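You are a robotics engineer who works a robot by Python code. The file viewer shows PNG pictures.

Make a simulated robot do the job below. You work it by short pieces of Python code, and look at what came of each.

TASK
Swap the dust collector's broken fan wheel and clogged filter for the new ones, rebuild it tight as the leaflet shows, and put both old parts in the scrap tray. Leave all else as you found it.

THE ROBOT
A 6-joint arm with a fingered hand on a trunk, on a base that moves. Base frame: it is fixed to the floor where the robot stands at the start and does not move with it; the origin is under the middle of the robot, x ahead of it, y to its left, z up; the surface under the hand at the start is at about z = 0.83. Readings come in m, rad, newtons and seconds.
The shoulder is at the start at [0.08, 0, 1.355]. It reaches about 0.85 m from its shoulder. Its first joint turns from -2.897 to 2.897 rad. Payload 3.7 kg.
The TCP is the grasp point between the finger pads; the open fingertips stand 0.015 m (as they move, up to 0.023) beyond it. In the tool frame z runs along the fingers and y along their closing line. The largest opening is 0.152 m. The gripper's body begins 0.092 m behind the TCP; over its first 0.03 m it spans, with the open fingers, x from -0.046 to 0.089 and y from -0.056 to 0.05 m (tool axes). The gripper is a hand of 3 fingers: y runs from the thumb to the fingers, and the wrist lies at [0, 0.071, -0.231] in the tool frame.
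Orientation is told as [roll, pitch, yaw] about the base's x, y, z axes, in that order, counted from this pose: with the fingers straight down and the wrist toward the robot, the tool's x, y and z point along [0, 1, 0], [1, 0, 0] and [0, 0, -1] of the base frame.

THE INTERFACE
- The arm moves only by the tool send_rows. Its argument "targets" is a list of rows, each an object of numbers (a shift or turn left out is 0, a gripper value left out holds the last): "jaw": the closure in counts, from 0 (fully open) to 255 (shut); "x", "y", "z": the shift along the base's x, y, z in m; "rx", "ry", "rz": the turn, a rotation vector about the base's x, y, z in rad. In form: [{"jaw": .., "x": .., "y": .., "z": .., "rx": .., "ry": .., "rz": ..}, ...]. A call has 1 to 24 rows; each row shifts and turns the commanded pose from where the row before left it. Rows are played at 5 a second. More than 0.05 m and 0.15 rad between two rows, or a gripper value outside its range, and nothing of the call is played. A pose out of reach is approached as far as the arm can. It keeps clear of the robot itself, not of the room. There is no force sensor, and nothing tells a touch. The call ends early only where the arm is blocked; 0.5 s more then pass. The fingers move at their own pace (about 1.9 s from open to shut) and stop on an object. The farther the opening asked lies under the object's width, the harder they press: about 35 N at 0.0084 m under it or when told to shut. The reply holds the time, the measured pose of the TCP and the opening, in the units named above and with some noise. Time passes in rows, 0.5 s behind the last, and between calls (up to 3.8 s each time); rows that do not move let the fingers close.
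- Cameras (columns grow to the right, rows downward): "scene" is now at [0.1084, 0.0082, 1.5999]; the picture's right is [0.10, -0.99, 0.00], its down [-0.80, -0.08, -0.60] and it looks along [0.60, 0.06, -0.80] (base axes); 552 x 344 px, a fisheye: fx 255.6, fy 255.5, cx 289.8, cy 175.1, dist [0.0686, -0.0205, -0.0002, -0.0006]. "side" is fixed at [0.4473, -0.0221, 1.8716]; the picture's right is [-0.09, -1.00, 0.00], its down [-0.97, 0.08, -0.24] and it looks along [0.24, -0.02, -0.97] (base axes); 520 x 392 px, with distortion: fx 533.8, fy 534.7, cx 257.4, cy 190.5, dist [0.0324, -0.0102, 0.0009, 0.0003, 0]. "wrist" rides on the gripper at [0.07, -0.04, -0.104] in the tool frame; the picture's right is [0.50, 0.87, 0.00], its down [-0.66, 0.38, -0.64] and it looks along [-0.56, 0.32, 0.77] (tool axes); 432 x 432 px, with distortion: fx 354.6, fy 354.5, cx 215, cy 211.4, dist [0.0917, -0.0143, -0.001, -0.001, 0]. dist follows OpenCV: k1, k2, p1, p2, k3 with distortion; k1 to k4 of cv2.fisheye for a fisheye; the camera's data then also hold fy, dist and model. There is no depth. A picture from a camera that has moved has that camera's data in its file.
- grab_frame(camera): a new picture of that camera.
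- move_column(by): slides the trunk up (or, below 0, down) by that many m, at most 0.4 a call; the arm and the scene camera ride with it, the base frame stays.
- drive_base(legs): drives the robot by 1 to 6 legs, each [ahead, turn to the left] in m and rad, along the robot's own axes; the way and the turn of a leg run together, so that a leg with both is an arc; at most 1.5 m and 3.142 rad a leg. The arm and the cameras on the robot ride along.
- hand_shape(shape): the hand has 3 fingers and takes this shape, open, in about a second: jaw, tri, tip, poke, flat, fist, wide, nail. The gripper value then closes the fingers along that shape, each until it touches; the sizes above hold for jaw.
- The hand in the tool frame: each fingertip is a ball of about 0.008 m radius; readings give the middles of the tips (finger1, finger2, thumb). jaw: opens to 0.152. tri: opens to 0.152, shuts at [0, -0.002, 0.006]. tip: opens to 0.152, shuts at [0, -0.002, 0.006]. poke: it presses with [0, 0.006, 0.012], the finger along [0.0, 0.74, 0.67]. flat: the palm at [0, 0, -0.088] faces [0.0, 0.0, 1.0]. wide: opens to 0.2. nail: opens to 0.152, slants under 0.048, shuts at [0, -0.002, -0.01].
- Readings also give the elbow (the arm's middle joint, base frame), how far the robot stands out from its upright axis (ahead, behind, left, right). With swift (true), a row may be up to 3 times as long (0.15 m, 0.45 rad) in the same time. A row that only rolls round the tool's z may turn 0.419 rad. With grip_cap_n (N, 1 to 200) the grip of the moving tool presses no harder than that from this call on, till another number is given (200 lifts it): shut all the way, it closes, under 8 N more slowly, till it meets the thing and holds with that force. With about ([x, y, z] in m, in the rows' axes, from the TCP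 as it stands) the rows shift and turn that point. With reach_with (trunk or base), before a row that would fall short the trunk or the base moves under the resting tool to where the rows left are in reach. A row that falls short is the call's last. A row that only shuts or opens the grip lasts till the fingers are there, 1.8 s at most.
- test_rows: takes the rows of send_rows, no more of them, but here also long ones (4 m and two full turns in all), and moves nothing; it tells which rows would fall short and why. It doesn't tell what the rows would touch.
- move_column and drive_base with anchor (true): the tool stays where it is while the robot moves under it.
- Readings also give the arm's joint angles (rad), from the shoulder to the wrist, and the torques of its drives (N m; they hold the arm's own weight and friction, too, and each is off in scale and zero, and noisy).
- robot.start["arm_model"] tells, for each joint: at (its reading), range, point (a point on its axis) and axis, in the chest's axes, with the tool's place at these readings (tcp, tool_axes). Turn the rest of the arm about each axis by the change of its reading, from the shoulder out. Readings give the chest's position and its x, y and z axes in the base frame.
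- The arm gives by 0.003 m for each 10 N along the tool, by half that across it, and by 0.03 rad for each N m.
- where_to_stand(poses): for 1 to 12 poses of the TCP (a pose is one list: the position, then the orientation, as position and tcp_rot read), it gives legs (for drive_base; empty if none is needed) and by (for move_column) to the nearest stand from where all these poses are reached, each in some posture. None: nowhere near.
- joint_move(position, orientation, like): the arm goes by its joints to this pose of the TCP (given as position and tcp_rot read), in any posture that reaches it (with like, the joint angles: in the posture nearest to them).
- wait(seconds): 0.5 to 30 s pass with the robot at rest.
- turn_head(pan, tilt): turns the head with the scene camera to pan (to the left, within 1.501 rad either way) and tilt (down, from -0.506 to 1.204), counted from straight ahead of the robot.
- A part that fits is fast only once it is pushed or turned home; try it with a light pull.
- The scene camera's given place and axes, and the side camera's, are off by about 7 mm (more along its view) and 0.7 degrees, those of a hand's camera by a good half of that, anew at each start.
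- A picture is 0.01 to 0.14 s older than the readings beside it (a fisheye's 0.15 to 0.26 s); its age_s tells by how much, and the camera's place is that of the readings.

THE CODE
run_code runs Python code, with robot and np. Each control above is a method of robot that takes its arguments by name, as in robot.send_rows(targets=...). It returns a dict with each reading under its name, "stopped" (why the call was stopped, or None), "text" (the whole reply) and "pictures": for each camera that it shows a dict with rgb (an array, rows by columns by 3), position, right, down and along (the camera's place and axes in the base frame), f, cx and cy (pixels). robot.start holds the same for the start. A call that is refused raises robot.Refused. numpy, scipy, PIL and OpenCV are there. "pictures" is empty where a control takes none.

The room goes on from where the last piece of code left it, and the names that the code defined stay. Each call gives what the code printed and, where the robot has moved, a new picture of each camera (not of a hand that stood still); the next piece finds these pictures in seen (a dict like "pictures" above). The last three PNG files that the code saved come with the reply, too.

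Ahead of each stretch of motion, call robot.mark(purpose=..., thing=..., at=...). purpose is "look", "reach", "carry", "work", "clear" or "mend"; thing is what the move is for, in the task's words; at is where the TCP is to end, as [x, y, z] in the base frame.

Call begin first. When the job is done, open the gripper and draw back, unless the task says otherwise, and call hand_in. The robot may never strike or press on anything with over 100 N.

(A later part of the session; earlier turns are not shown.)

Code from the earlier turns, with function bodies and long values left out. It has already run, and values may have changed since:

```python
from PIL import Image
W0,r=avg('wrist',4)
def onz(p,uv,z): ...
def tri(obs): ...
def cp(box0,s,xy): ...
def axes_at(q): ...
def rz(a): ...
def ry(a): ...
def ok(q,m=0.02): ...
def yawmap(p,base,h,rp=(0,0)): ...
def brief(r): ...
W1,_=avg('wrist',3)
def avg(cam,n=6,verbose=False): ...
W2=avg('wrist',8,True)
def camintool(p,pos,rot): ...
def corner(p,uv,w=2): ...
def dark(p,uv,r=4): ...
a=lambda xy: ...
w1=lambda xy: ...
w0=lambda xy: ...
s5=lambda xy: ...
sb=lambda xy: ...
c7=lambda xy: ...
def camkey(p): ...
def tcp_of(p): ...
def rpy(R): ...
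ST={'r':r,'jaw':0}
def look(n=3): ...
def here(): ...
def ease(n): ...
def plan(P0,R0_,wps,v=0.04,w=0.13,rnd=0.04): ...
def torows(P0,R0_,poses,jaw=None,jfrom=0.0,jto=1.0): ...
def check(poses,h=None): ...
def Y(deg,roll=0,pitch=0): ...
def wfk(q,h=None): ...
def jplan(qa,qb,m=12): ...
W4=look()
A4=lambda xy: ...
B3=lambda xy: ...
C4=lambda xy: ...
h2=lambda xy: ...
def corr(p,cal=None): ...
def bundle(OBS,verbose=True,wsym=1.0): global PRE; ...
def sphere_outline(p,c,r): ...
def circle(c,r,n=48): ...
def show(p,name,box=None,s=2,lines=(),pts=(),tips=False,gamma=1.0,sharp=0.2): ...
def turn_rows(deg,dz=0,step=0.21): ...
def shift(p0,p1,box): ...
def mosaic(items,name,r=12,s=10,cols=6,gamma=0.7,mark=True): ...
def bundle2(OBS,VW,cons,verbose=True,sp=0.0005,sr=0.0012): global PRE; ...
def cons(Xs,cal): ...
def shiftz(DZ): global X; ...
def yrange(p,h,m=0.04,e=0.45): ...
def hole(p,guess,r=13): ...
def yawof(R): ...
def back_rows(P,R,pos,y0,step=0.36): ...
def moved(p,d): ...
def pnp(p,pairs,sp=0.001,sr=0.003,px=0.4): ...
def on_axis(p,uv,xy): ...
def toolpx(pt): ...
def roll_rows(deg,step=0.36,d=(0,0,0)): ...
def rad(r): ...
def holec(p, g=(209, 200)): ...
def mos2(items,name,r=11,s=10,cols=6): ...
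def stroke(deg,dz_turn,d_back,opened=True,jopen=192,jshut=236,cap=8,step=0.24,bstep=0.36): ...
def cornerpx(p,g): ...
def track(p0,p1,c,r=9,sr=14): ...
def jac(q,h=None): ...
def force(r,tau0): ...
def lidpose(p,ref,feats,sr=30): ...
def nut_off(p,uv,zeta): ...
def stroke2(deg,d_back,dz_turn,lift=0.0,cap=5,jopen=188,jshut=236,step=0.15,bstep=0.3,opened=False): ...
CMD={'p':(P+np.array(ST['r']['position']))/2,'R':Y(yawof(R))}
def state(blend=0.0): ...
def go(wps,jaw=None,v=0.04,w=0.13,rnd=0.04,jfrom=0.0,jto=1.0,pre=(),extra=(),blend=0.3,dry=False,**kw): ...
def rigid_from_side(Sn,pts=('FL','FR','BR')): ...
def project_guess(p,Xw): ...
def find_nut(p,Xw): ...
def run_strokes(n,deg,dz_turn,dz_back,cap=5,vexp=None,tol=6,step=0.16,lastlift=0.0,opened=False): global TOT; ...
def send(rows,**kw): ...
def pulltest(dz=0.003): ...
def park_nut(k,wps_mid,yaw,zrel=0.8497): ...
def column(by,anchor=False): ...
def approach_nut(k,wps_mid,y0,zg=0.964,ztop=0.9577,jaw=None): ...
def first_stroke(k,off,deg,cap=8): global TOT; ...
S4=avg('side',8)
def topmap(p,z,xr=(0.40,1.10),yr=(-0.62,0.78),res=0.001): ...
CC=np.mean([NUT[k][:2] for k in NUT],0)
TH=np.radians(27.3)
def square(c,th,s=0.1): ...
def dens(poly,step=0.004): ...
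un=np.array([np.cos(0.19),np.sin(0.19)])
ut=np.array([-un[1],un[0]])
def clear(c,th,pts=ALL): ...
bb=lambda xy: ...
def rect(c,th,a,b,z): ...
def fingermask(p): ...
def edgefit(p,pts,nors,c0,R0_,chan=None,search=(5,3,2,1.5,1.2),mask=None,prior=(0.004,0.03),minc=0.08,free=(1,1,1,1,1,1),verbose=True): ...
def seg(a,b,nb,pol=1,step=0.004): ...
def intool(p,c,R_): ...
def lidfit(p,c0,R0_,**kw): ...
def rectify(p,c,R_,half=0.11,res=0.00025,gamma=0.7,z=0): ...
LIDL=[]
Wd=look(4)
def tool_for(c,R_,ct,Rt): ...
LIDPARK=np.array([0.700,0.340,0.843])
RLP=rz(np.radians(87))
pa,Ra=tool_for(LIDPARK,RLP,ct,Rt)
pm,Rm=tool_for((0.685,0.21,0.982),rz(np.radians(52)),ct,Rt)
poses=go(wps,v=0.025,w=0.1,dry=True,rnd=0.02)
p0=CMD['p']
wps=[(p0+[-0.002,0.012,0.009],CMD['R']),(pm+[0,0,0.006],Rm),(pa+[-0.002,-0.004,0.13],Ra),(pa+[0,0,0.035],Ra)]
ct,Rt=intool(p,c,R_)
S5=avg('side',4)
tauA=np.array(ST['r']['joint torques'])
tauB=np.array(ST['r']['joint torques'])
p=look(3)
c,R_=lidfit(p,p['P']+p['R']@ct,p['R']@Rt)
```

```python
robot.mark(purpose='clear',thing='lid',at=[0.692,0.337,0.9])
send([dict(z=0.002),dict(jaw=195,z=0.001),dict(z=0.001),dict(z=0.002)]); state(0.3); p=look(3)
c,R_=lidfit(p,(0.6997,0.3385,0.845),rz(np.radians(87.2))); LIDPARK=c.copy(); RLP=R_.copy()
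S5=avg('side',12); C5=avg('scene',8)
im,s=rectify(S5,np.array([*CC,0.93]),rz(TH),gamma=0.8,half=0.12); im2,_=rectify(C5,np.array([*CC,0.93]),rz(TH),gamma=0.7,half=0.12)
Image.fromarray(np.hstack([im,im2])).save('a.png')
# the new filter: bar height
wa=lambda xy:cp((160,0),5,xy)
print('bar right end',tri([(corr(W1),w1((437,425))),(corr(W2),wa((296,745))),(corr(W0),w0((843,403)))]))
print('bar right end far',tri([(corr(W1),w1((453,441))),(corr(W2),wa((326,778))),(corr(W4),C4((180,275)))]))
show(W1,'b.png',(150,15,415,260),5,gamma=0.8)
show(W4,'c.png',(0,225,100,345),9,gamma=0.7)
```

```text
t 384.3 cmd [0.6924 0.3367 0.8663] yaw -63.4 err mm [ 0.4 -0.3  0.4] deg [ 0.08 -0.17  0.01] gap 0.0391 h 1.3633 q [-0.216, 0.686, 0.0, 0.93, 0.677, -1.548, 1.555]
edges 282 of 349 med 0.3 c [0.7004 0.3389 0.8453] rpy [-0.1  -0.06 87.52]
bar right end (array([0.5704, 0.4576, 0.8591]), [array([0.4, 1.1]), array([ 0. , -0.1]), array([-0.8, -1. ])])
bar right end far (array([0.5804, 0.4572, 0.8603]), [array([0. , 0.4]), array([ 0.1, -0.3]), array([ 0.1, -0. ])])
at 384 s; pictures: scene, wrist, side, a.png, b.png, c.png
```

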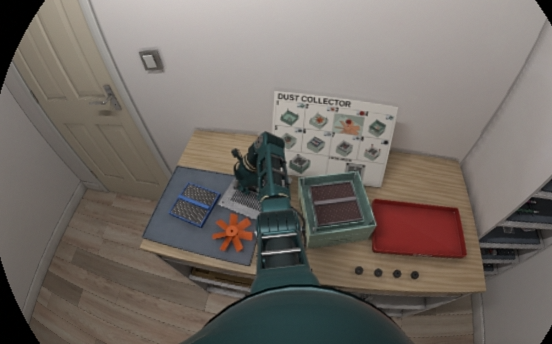

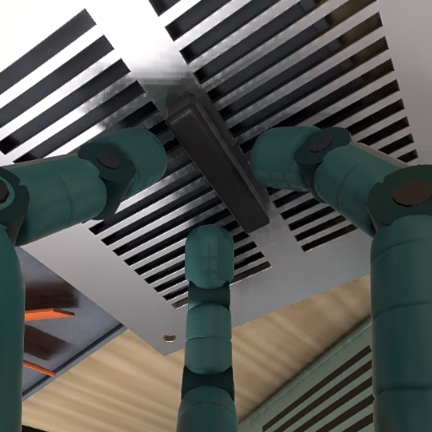

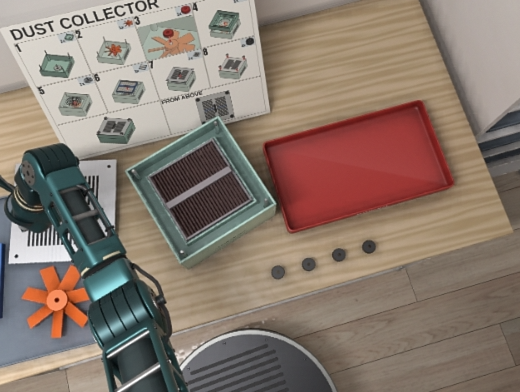

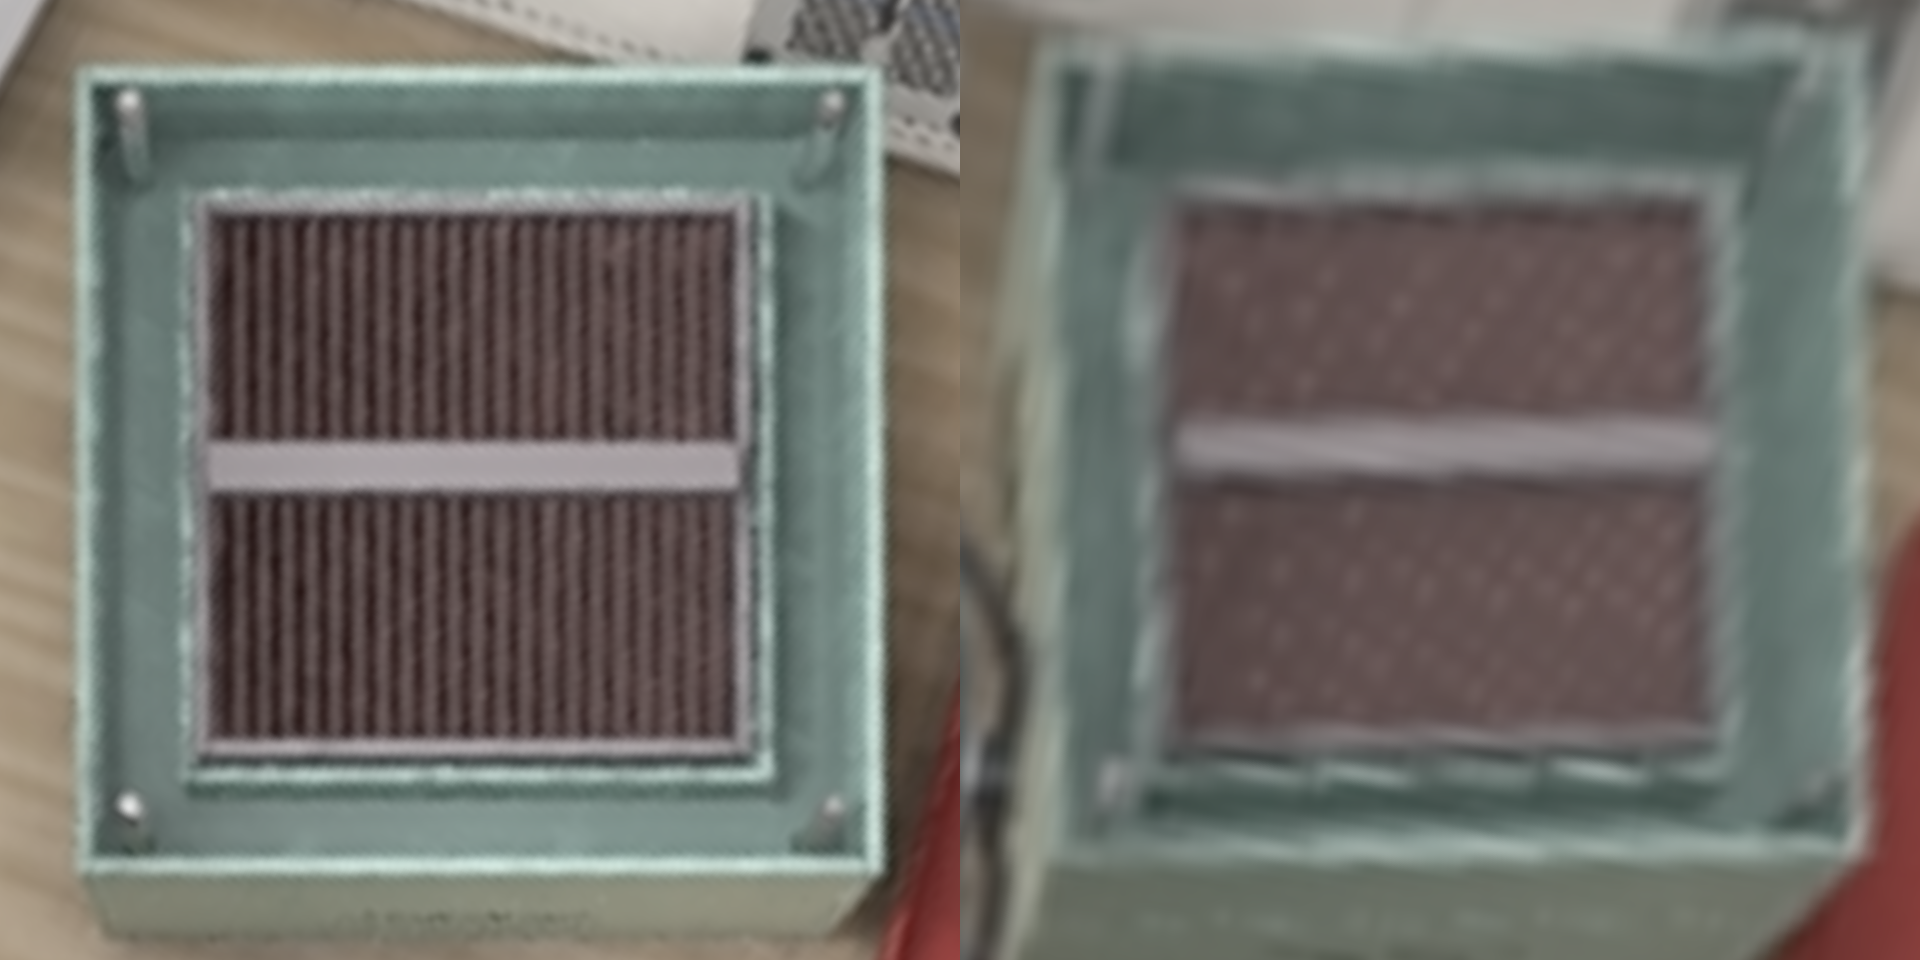

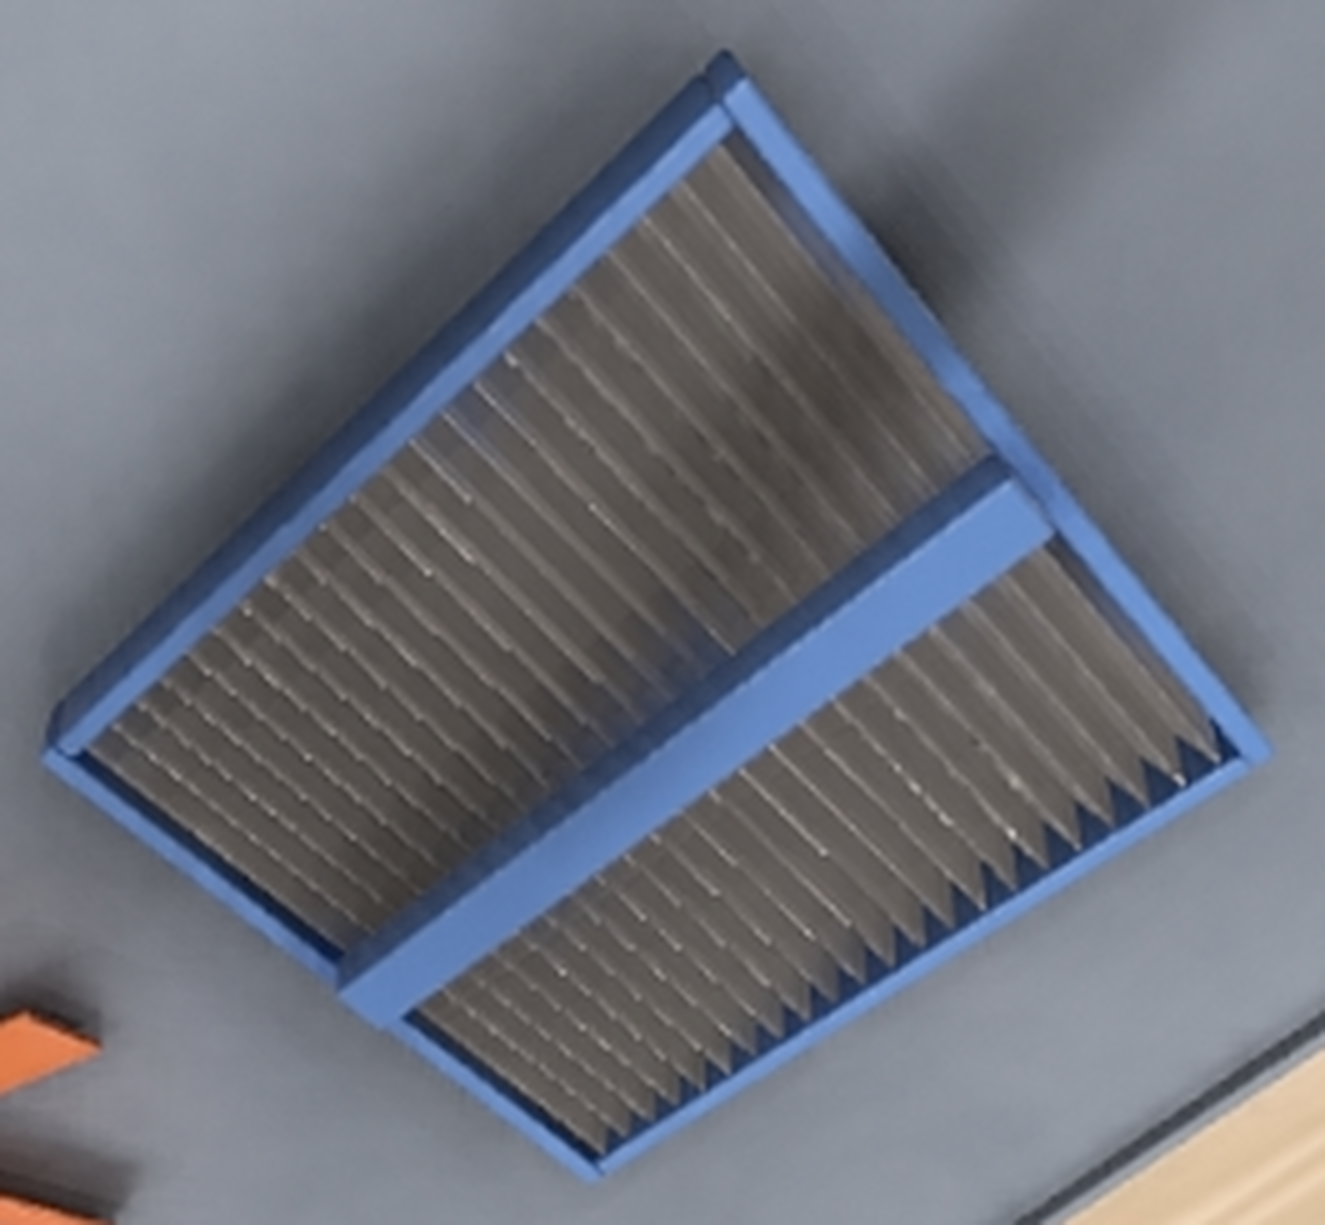

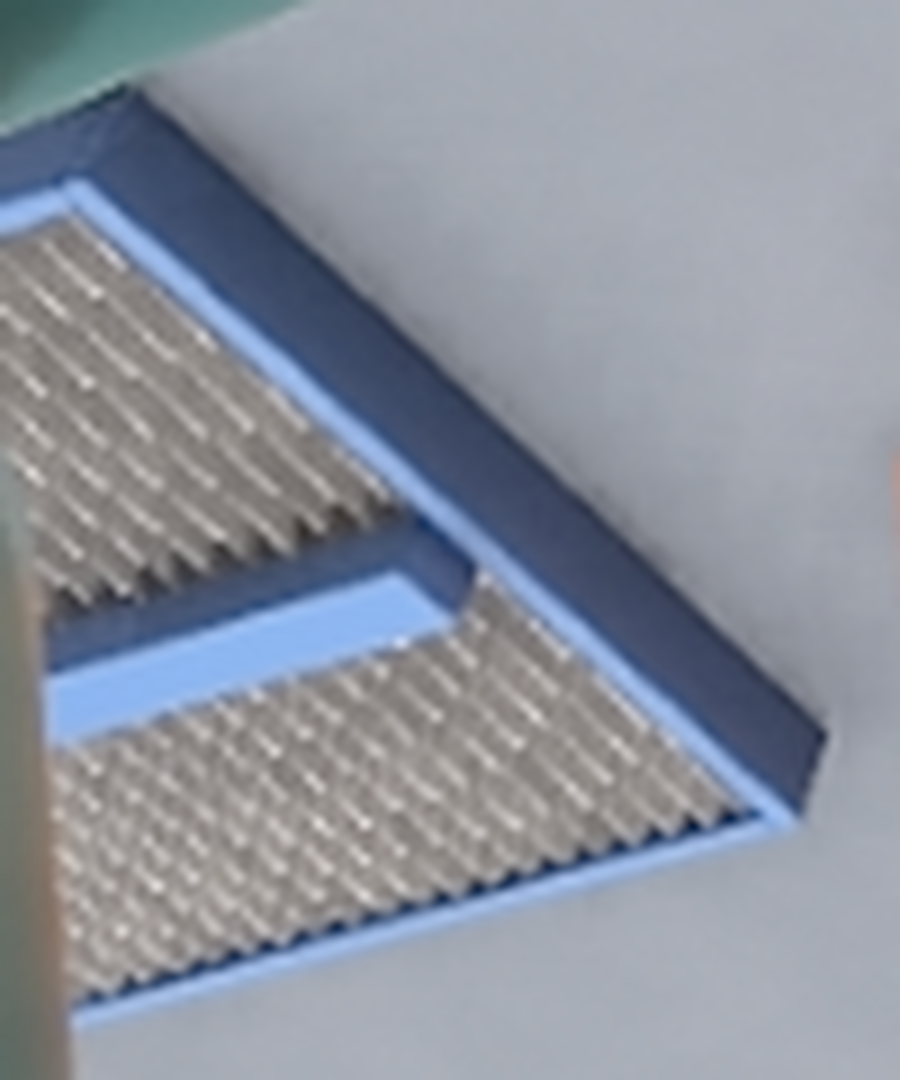

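```python
YF=-152.7; uy=np.array([np.cos(np.radians(YF)),np.sin(np.radians(YF))])
GF=CC+0.006*uy
p0=CMD['p']
robot.mark(purpose='reach',thing='clogged filter, by its bar',at=[float(GF[0]),float(GF[1]),0.95])
go([(p0+[0,0,0.03],Y(-66)),((0.695,0.29,0.995),Y(-90)),((GF[0],GF[1]+0.01,1.0),Y(YF+3)),((GF[0],GF[1],0.978),Y(YF))],jaw=165,jfrom=0.2,rnd=0.025)
p=look(6); WFh=p
C3=np.array([*CC,0])
show(p,'a.png',None,3,lines=[rect(CC,TH,0.006,0.066,0.9405),rect(CC,TH,0.07,0.07,0.932),rect(CC,TH,0.1,0.1,0.9405)],gamma=0.7)
```

```text
t 388.0 cmd [0.6927 0.0585 0.978 ] yaw -152.7 err mm [-0.2 -0.3 -0. ] deg [ 0.3  -0.05  0.12] gap 0.0532 h 1.3633 q [0.297, 0.375, 0.0, 1.932, 0.333, -1.672, 2.763]
at 388 s; pictures: scene, wrist, side, a.png
```

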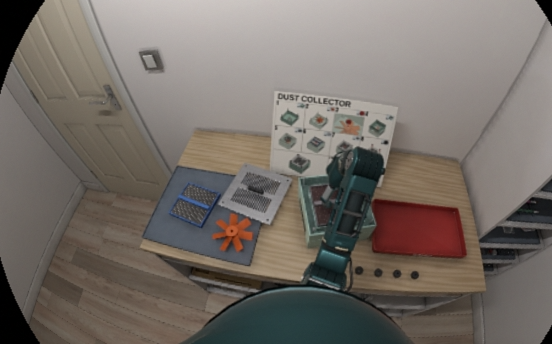

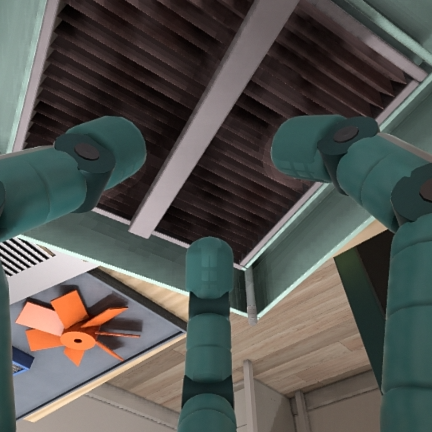

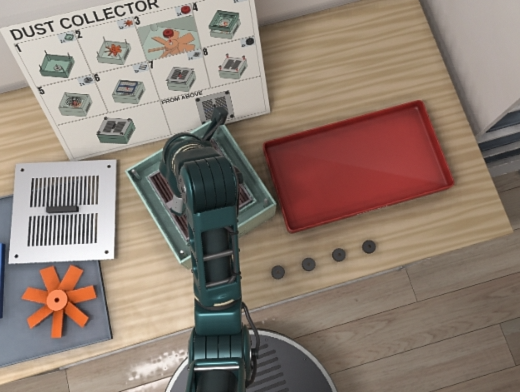

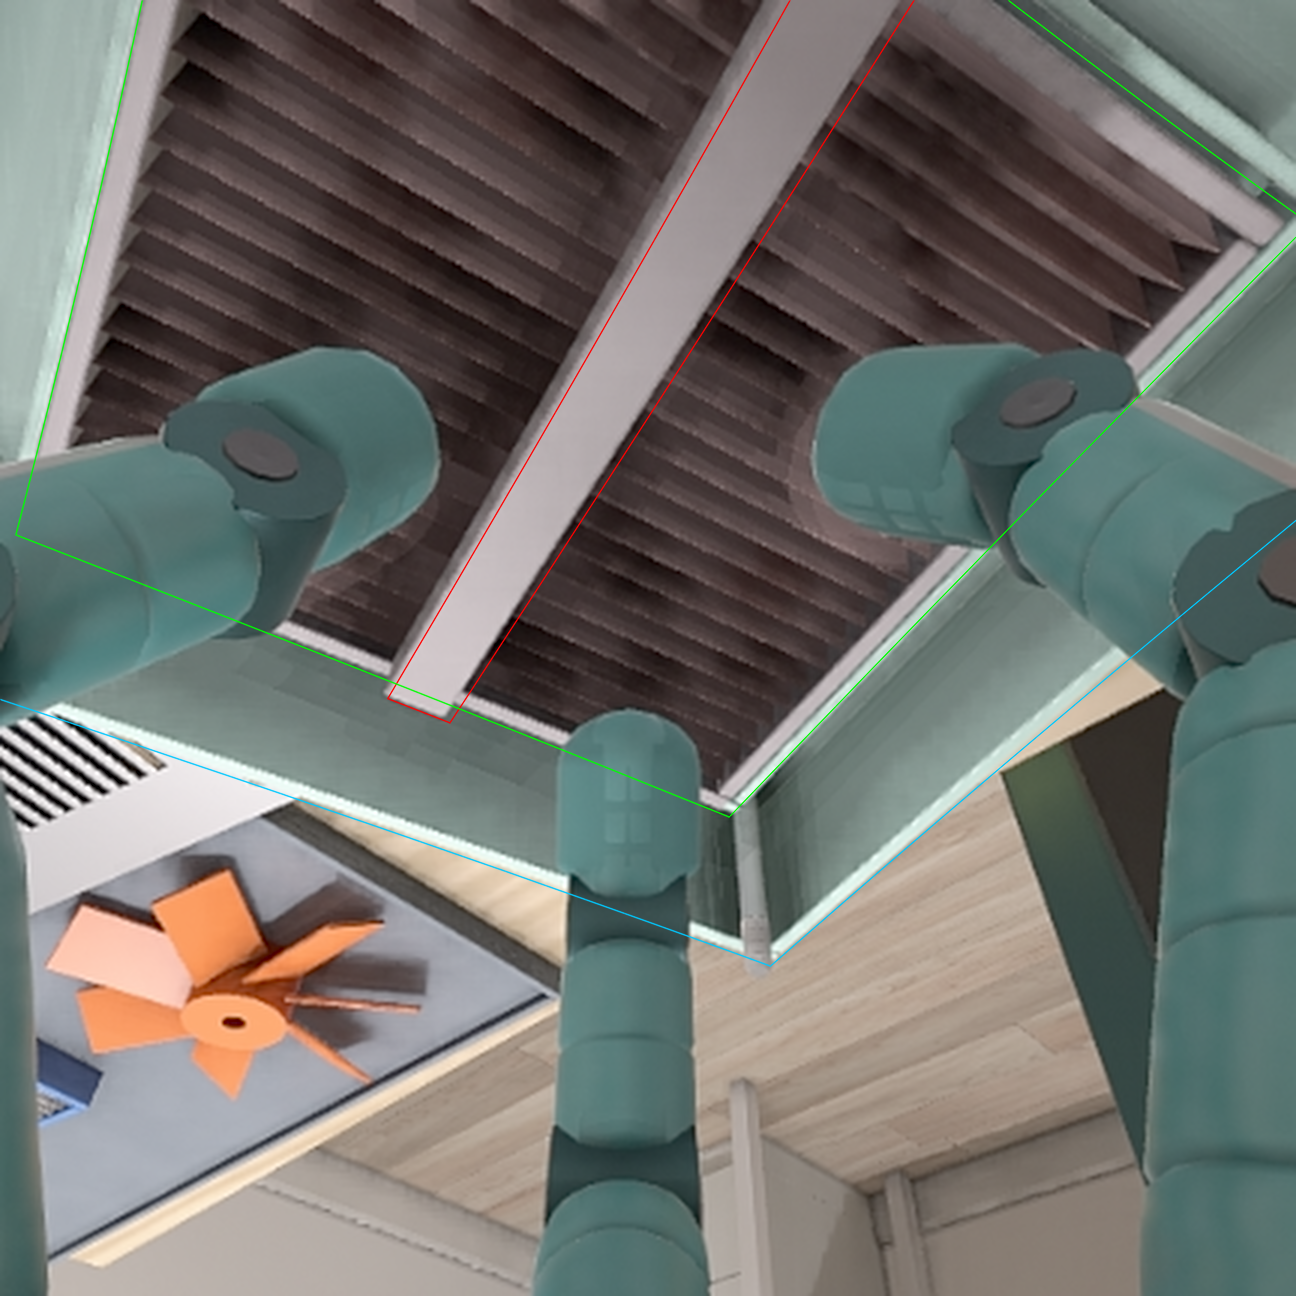

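```python
def mk(E): return (np.array([e[0] for e in E]),np.array([e[1] for e in E]))
def filt_model(hb=0.0085):
    E=[]
    for sg in (1,-1):
        E+=seg((sg*0.006,-0.064,hb),(sg*0.006,0.064,hb),(-sg,0,0),step=0.004)
        E+=seg((-0.005,sg*0.066,hb),(0.005,sg*0.066,hb),(0,-sg,0),pol=0,step=0.002)
        E+=seg((sg*0.066,-0.064,0),(sg*0.066,0.064,0),(sg,0,0),step=0.004)
        for a,b in ((-0.064,-0.01),(0.01,0.064)): E+=seg((a,sg*0.066,0),(b,sg*0.066,0),(0,sg,0),step=0.004)
    return mk(E)
FILE=filt_model()
def filt_lines(c,R_): return [c+rect((0,0),0,0.006,0.066,0.0085)@R_.T,c+rect((0,0),0,0.066,0.066,0)@R_.T,c+rect((0,0),0,0.07,0.07,0)@R_.T]
c,R_=edgefit(p,*FILE,np.array([*CC,0.931]),rz(TH),free=(1,1,1,0.1,0.1,1))
c2,R2=edgefit(S5,*FILE,np.array([*CC,0.931]),rz(TH),mask=np.zeros((392,520),bool),search=(1.2,1,0.8),free=(1,1,0.01,0.02,0.02,1))
OLDF=(c,R_)
off=c[:2]+0.006*uy-p['P'][:2]; print(off)
go([((CMD['p'][0]+off[0],CMD['p'][1]+off[1],c[2]+0.0205),Y(YF))],v=0.012,blend=0); tauA=np.array(ST['r']['joint torques'])
r=send([dict(z=-0.002),dict(z=-0.002)]); state(); print(force(r,tauA)[0].round(1),rad(r)); Wa=look(3)
c,R_=edgefit(Wa,*FILE,c,R_,free=(1,1,1,0.1,0.1,1)); print(intool(Wa,c,R_)[0])
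show(Wa,'a.png',None,2,lines=filt_lines(c,R_),gamma=0.6,tips=True)
```

```text
edges 121 of 125 med 0.21 c [0.6981 0.0628 0.9299] rpy [-0.01 -0.37 27.34]
edges 178 of 190 med 0.24 c [0.6981 0.0634 0.931 ] rpy [ 0.    0.01 27.4 ]
[0.0013 0.0018]
t 389.1 cmd [0.6939 0.0603 0.9504] yaw -152.7 err mm [-0.2 -0.1 -0.9] deg [0.15 0.05 0.18] gap 0.0532 h 1.3633 q [0.293, 0.337, 0.0, 1.874, 0.328, -1.58, 2.733]
t 389.8 cmd [0.6939 0.0603 0.9464] yaw -152.7 err mm [-1.3 -0.3 -0.1] deg [ 0.19 -0.06  0.21] gap 0.0536 h 1.3633 q [0.293, 0.33, 0.0, 1.868, 0.328, -1.567, 2.728]
[-1.5 -0.1  1.3] (array([0.0342, 0.0351, 0.0352]), array([0.0054, 0.0055, 0.0064]))
edges 113 of 132 med 0.27 c [0.6983 0.0627 0.9296] rpy [ 0.16 -0.35 27.31]
[ 0.0005 -0.0058  0.0164]
at 390 s; pictures: scene, wrist, side, a.png
```

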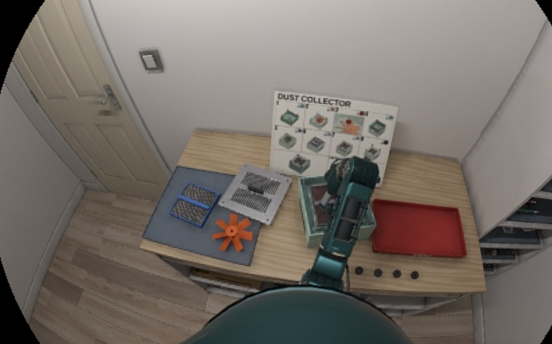

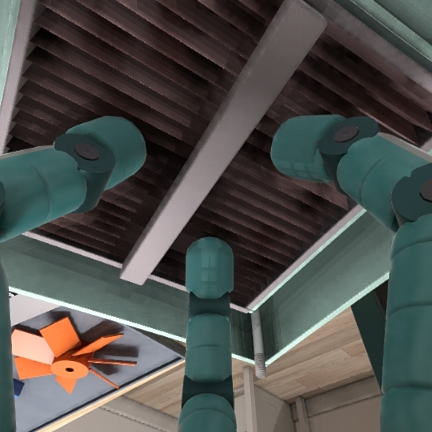

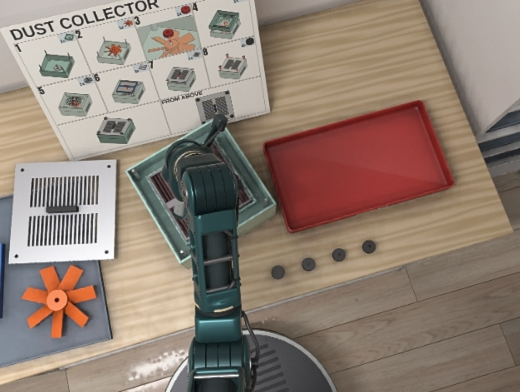

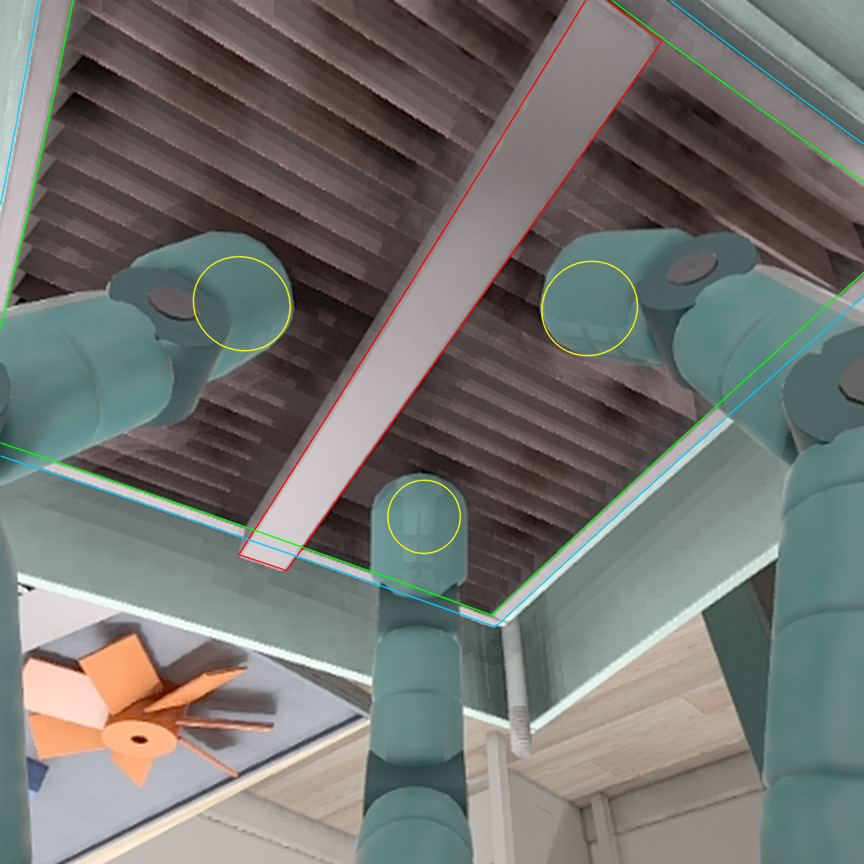

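```python
tauB=np.array(ST['r']['joint torques'])
r=send([dict(z=-0.0015),dict(z=-0.0015)]); state(); print(force(r,tauB)[0].round(1),rad(r)); Wa=look(3)
c,R_=edgefit(Wa,*FILE,c,R_,free=(1,1,1,0.1,0.1,1)); print(intool(Wa,c,R_)[0])
r=send([dict(jaw=255)],grip_cap_n=8); state(); print(force(r,tauB)[0].round(1),rad(r)); Wb=look(3)
c,R_=edgefit(Wb,*FILE,c,R_); print(intool(Wb,c,R_)[0])
show(Wb,'a.png',None,2,lines=filt_lines(c,R_),gamma=0.6,tips=True)
```

```text
t 390.4 cmd [0.6939 0.0603 0.9434] yaw -152.7 err mm [-1.3 -0.3  2.5] deg [ 0.19 -0.11  0.2 ] gap 0.0538 h 1.3634 q [0.291, 0.33, 0.0, 1.864, 0.328, -1.562, 2.728]
[ 2.3 -0.1 -6.8] (array([0.0342, 0.0351, 0.0352]), array([0.0054, 0.0055, 0.0064]))
edges 115 of 132 med 0.2 c [0.6984 0.0628 0.9296] rpy [ 0.17 -0.36 27.26]
[ 0.0005 -0.0059  0.0161]
t 391.3 cmd [0.6939 0.0603 0.9434] yaw -152.7 err mm [-0.  -0.1  3. ] deg [ 0.19 -0.02  0.14] gap 0.0393 h 1.3633 q [0.291, 0.33, 0.0, 1.864, 0.328, -1.564, 2.728]
[ 2.6 -0.2 -6.5] (array([0.0303, 0.0296, 0.0235]), array([0.0056, 0.0069, 0.0065]))
edges 108 of 128 med 0.21 c [0.6986 0.0636 0.9297] rpy [ 0.32 -0.39 27.13]
[ 0.0004 -0.0064  0.0159]
at 391 s; pictures: scene, wrist, side, a.png
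```

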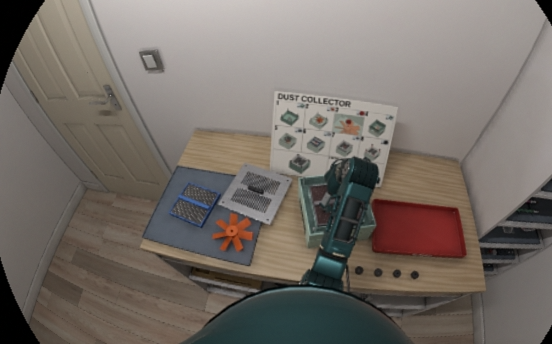

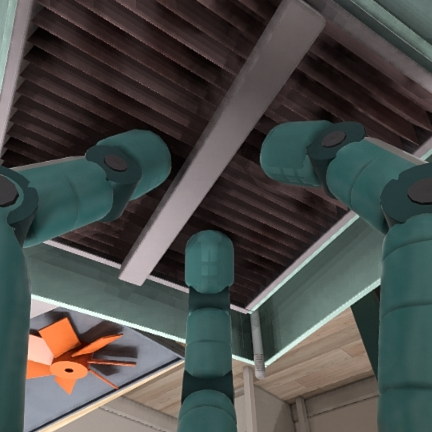

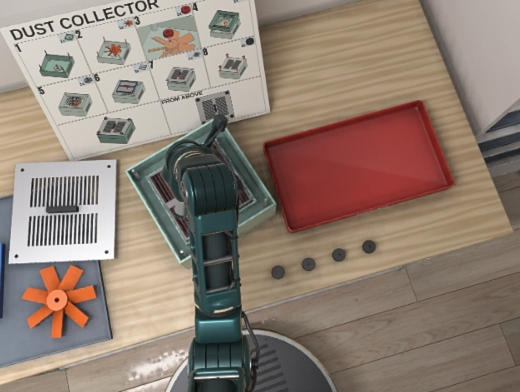

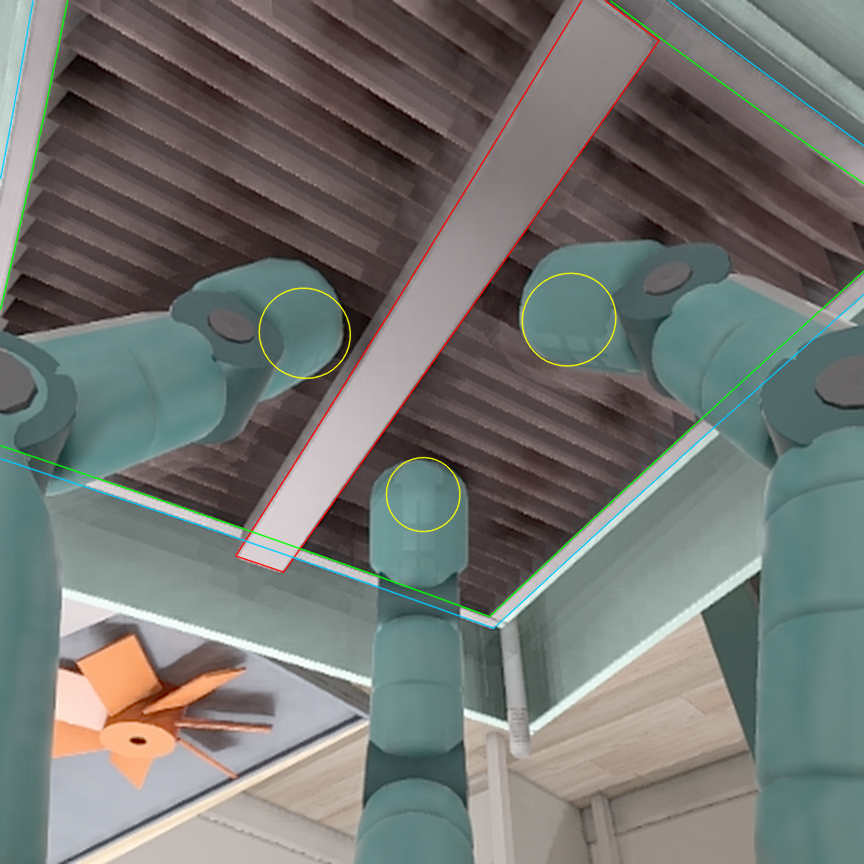

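```python
r=send([dict(z=0.0029),dict(z=0.0),dict(z=0.0),dict(z=0.0)]); state(); print(force(r,tauB)[0].round(1),rad(r)); Wb=look(3)
c,R_=edgefit(Wb,*FILE,c,R_); print(intool(Wb,c,R_)[0])
show(Wb,'a.png',None,2,lines=filt_lines(c,R_),gamma=0.6,tips=True)
```

```text
t 392.6 cmd [0.6939 0.0603 0.9463] yaw -152.7 err mm [-1.2  0.9  0.4] deg [ 0.23 -0.06  0.2 ] gap 0.0165 h 1.3638 q [0.29, 0.33, 0.0, 1.869, 0.328, -1.569, 2.731]
[ 1.5 -0.4 -1. ] (array([0.0147, 0.0145, 0.0202]), array([0.0068, 0.0064, 0.0063]))
edges 96 of 110 med 0.34 c [0.6981 0.0623 0.9298] rpy [ 0.1  -0.37 27.21]
[ 0.0021 -0.006   0.0169]
at 393 s; pictures: scene, wrist, side, a.png
```

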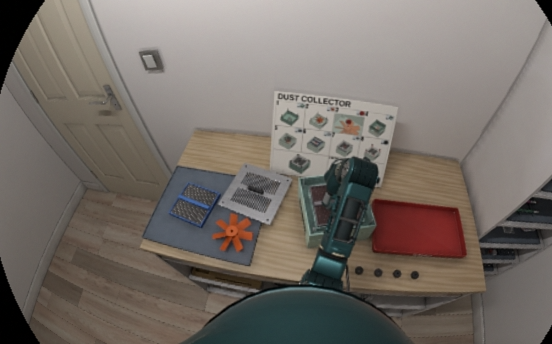

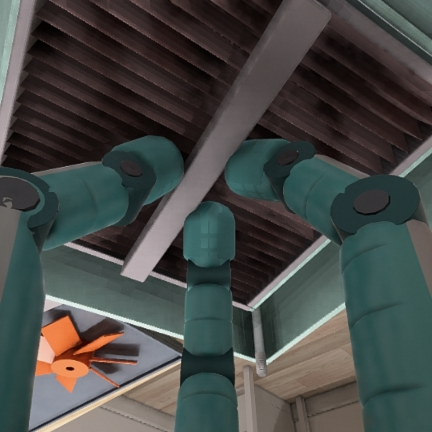

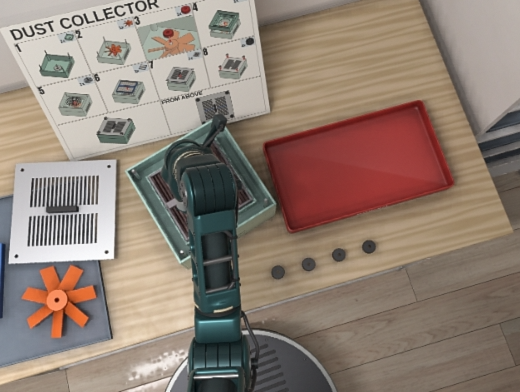

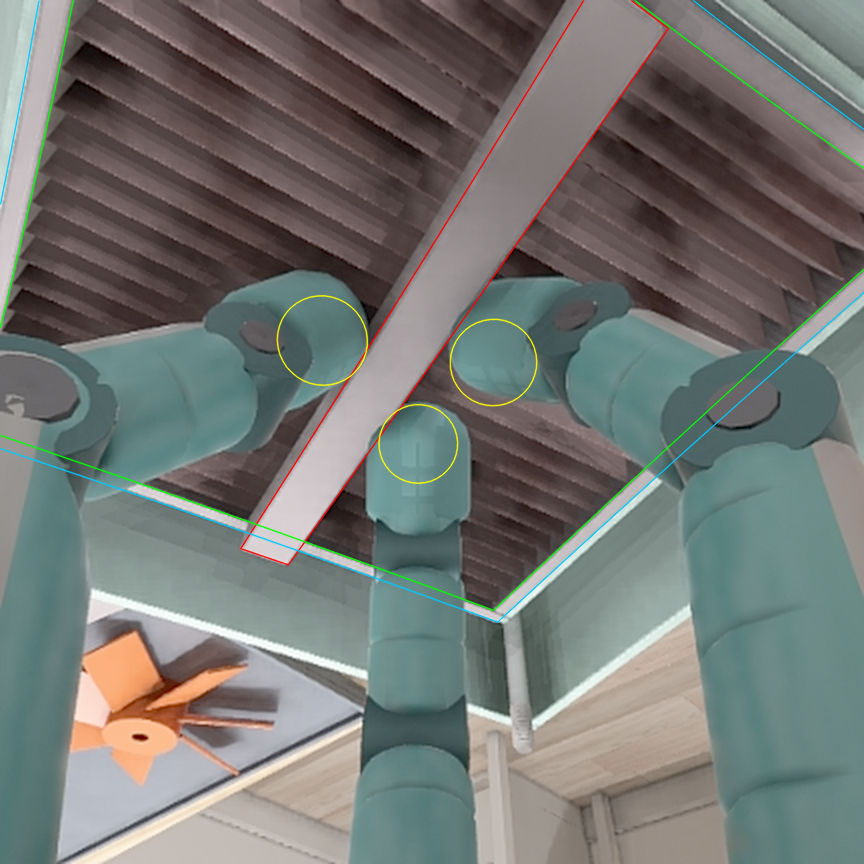

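```python
robot.mark(purpose='carry',thing='clogged filter, to the scrap tray',at=[0.72,-0.16,0.87])
r=send([dict(z=0.0),dict(z=0.001),dict(z=0.002),dict(z=0.003)]); state(); print(force(r,tauB)[0].round(1),rad(r)); Wc=look(3)
ct,Rt=intool(Wb,c,R_)
c,R_=edgefit(Wc,*FILE,Wc['P']+Wc['R']@ct+[0,0,-0.001],Wc['R']@Rt,search=(7,5,3,2,1.5)); print(intool(Wc,c,R_)[0])
show(Wc,'a.png',None,2,lines=filt_lines(c,R_),gamma=0.6,tips=True)
```

```text
t 393.9 cmd [0.6939 0.0603 0.9523] yaw -152.7 err mm [-0.7  0.2  0.1] deg [ 0.27 -0.03  0.23] gap 0.0137 h 1.3638 q [0.291, 0.337, 0.0, 1.881, 0.328, -1.587, 2.737]
[ 1.4 -0.6 -0.5] (array([0.0086, 0.008 , 0.0202]), array([0.0044, 0.0042, 0.0063]))
edges 88 of 106 med 0.24 c [0.6994 0.0643 0.9361] rpy [-0.81  3.56 27.44]
[-0.0001 -0.0076  0.0168]
at 394 s; pictures: scene, wrist, side, a.png
```

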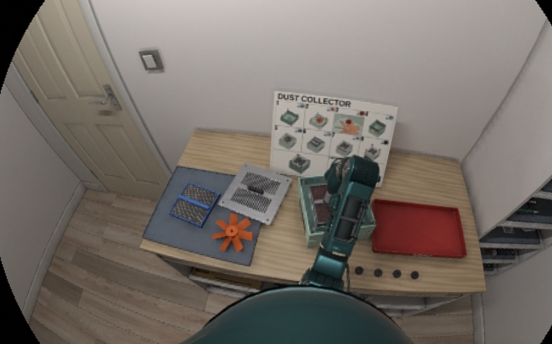

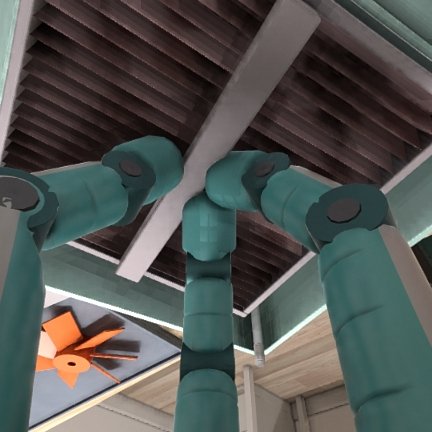

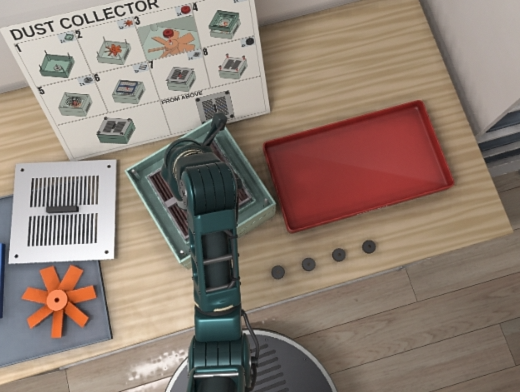

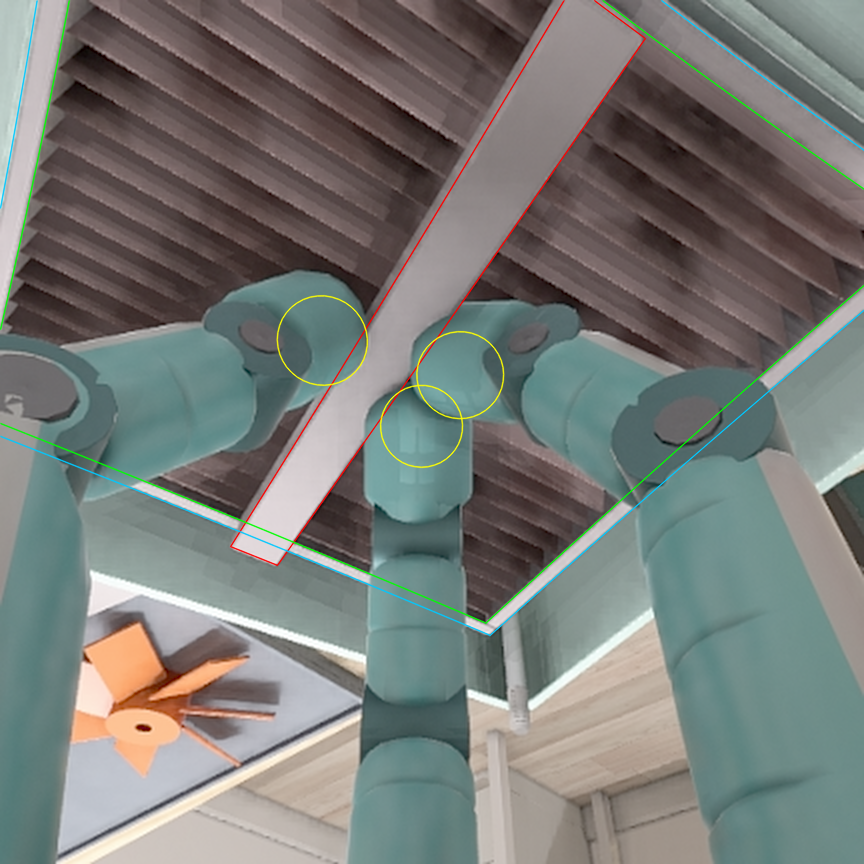

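```python
tb=lambda xy:cp((250,90),5,xy)
TR=onz(corr(S4),[tb((62,266)),tb((862,44)),tb((1025,477)),tb((192,720))],0.861); print(TR,np.linalg.norm(TR[1]-TR[0]),np.linalg.norm(TR[2]-TR[1]))
TC=TR.mean(0); d_=(TR[0]-TR[1])+(TR[3]-TR[2]); TTH=np.arctan2(d_[1],d_[0])-np.pi/2; print(TC,np.degrees(TTH))
print('floor corner',on_axis(S4,tb((832,90)),TR[1][:2]+0.006*(TC-TR[1])[:2]/np.linalg.norm((TC-TR[1])[:2])))
ct,Rt=intool(Wc,c,R_)
pa,Ra=tool_for([c[0]-0.0006,c[1]-0.001,0.988],rz(TH),ct,Rt); pb,Rb=tool_for([c[0]-0.0006,c[1]-0.001,0.955],rz(TH),ct,Rt)
go([(pb,Rb),(pa,Ra)],v=0.012,w=0.03,rnd=0); p=look(3); print(rad(ST['r']))
c,R_=edgefit(p,*FILE,p['P']+p['R']@ct,p['R']@Rt,search=(7,5,3,2,1.5)); ct,Rt=intool(p,c,R_); print(ct)
show(p,'a.png',None,2,lines=filt_lines(c,R_),gamma=0.6)
```

```text
[[ 0.7979 -0.0603  0.861 ]
 [ 0.8631 -0.3915  0.861 ]
 [ 0.6784 -0.4249  0.861 ]
 [ 0.6116 -0.0935  0.861 ]] 0.33755683385723545 0.18779225955146062
[ 0.7377 -0.2426  0.861 ] 11.269262393849747
floor corner [ 0.8581 -0.3883  0.8266]
t 395.8 cmd [0.6913 0.059  1.0042] yaw -152.6 err mm [-0.6 -0.8  0.2] deg [-0.28  0.13  0.16] gap 0.0133 h 1.3638 q [0.323, 0.387, 0.0, 2.014, 0.384, -1.716, 2.789]
(array([0.0086, 0.008 , 0.0202]), array([0.0044, 0.0042, 0.0063]))
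edges 92 of 105 med 0.28 c [0.6989 0.0617 0.9876] rpy [-0.63  0.79 27.34]
[ 0.0007 -0.0075  0.0169]
at 396 s; pictures: scene, wrist, side, a.png
```

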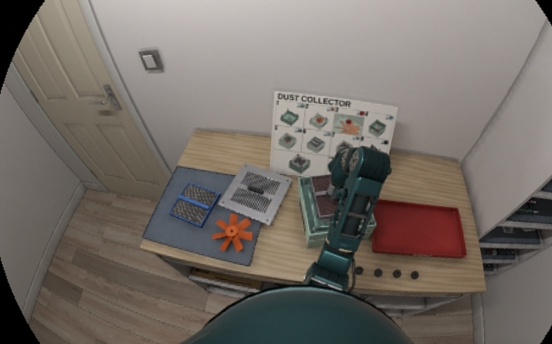

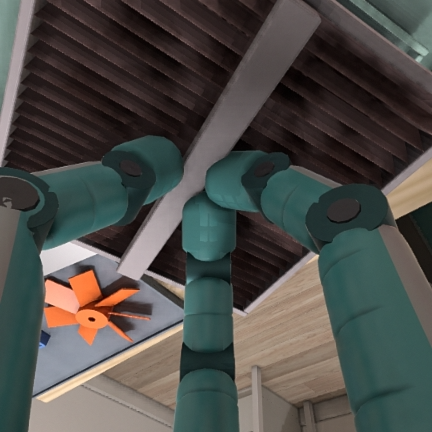

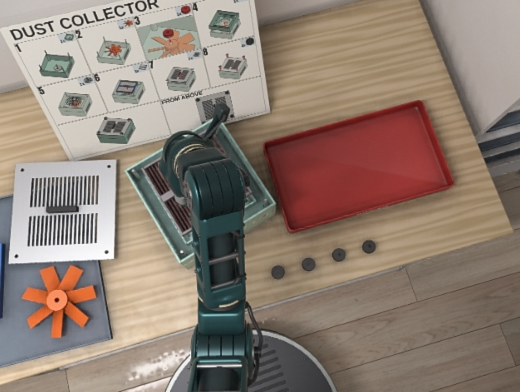

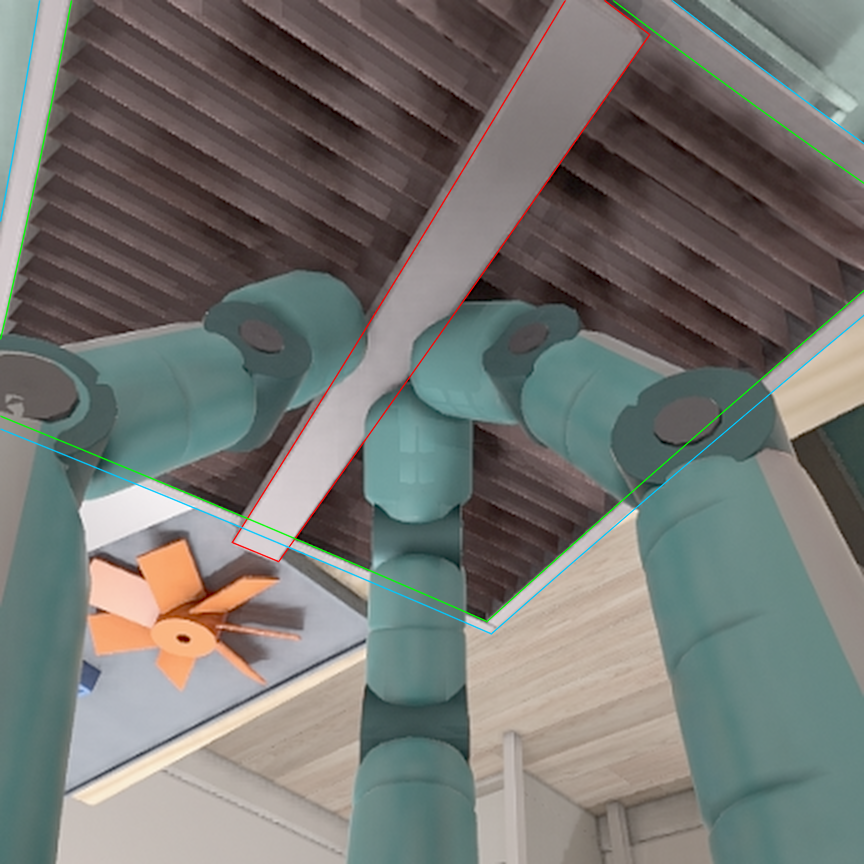

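```python
tt=np.array([-np.sin(TTH),np.cos(TTH)]); tn=np.array([np.cos(TTH),np.sin(TTH)])
FT=TC[:2]+0.083*tt
pa,Ra=tool_for([*FT,0.858],rz(TTH),ct,Rt); pm,Rm=tool_for([FT[0],FT[1]-0.003,0.99],rz(TTH),ct,Rt)
go([(pm,Rm),(pa,Ra)],v=0.028,w=0.08,rnd=0.015); tauA=np.array(ST['r']['joint torques']); p=look(3); print(rad(ST['r']))
c,R_=edgefit(p,*FILE,p['P']+p['R']@ct,p['R']@Rt,search=(7,5,3,2,1.5)); ct,Rt=intool(p,c,R_); print(ct)
r=send([dict(z=-0.003),dict(z=-0.003)]); state(); print(force(r,tauA)[0].round(1)); p=look(3)
c,R_=edgefit(p,*FILE,p['P']+p['R']@ct,p['R']@Rt,search=(7,5,3,2,1.5)); print(intool(p,c,R_)[0])
show(p,'a.png',None,2,lines=filt_lines(c,R_),gamma=0.6)
```

```text
t 399.3 cmd [ 0.7129 -0.1627  0.8744] yaw -168.6 err mm [-0.8 -0.3  2.2] deg [ 0.21 -0.19 -0.07] gap 0.0 h 1.3638 q [0.801, 0.438, 0.0, 1.388, 0.543, -1.265, 2.389]
(array([0.0069, 0.0062, 0.0088]), array([0.0065, 0.0076, 0.0055]))
edges 12 of 102 med 0.1 c [ 0.7228 -0.1602  0.8631] rpy [ 1.53  1.09 11.08]
[ 0.0006 -0.0106  0.0143]
t 399.9 cmd [ 0.7127 -0.1628  0.869 ] yaw -168.6 err mm [-0.1  0.1  7. ] deg [ 0.16 -0.38  0.01] gap 0.0 h 1.3633 q [0.803, 0.438, 0.0, 1.377, 0.548, -1.255, 2.381]
[ 1.2 -1.  -7.7]
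edges 15 of 102 med 0.3 c [ 0.7241 -0.1607  0.8614] rpy [ 3.04  2.39 12.03]
[ 0.0005 -0.0106  0.0154]
at 400 s; pictures: scene, wrist, side, a.png
```

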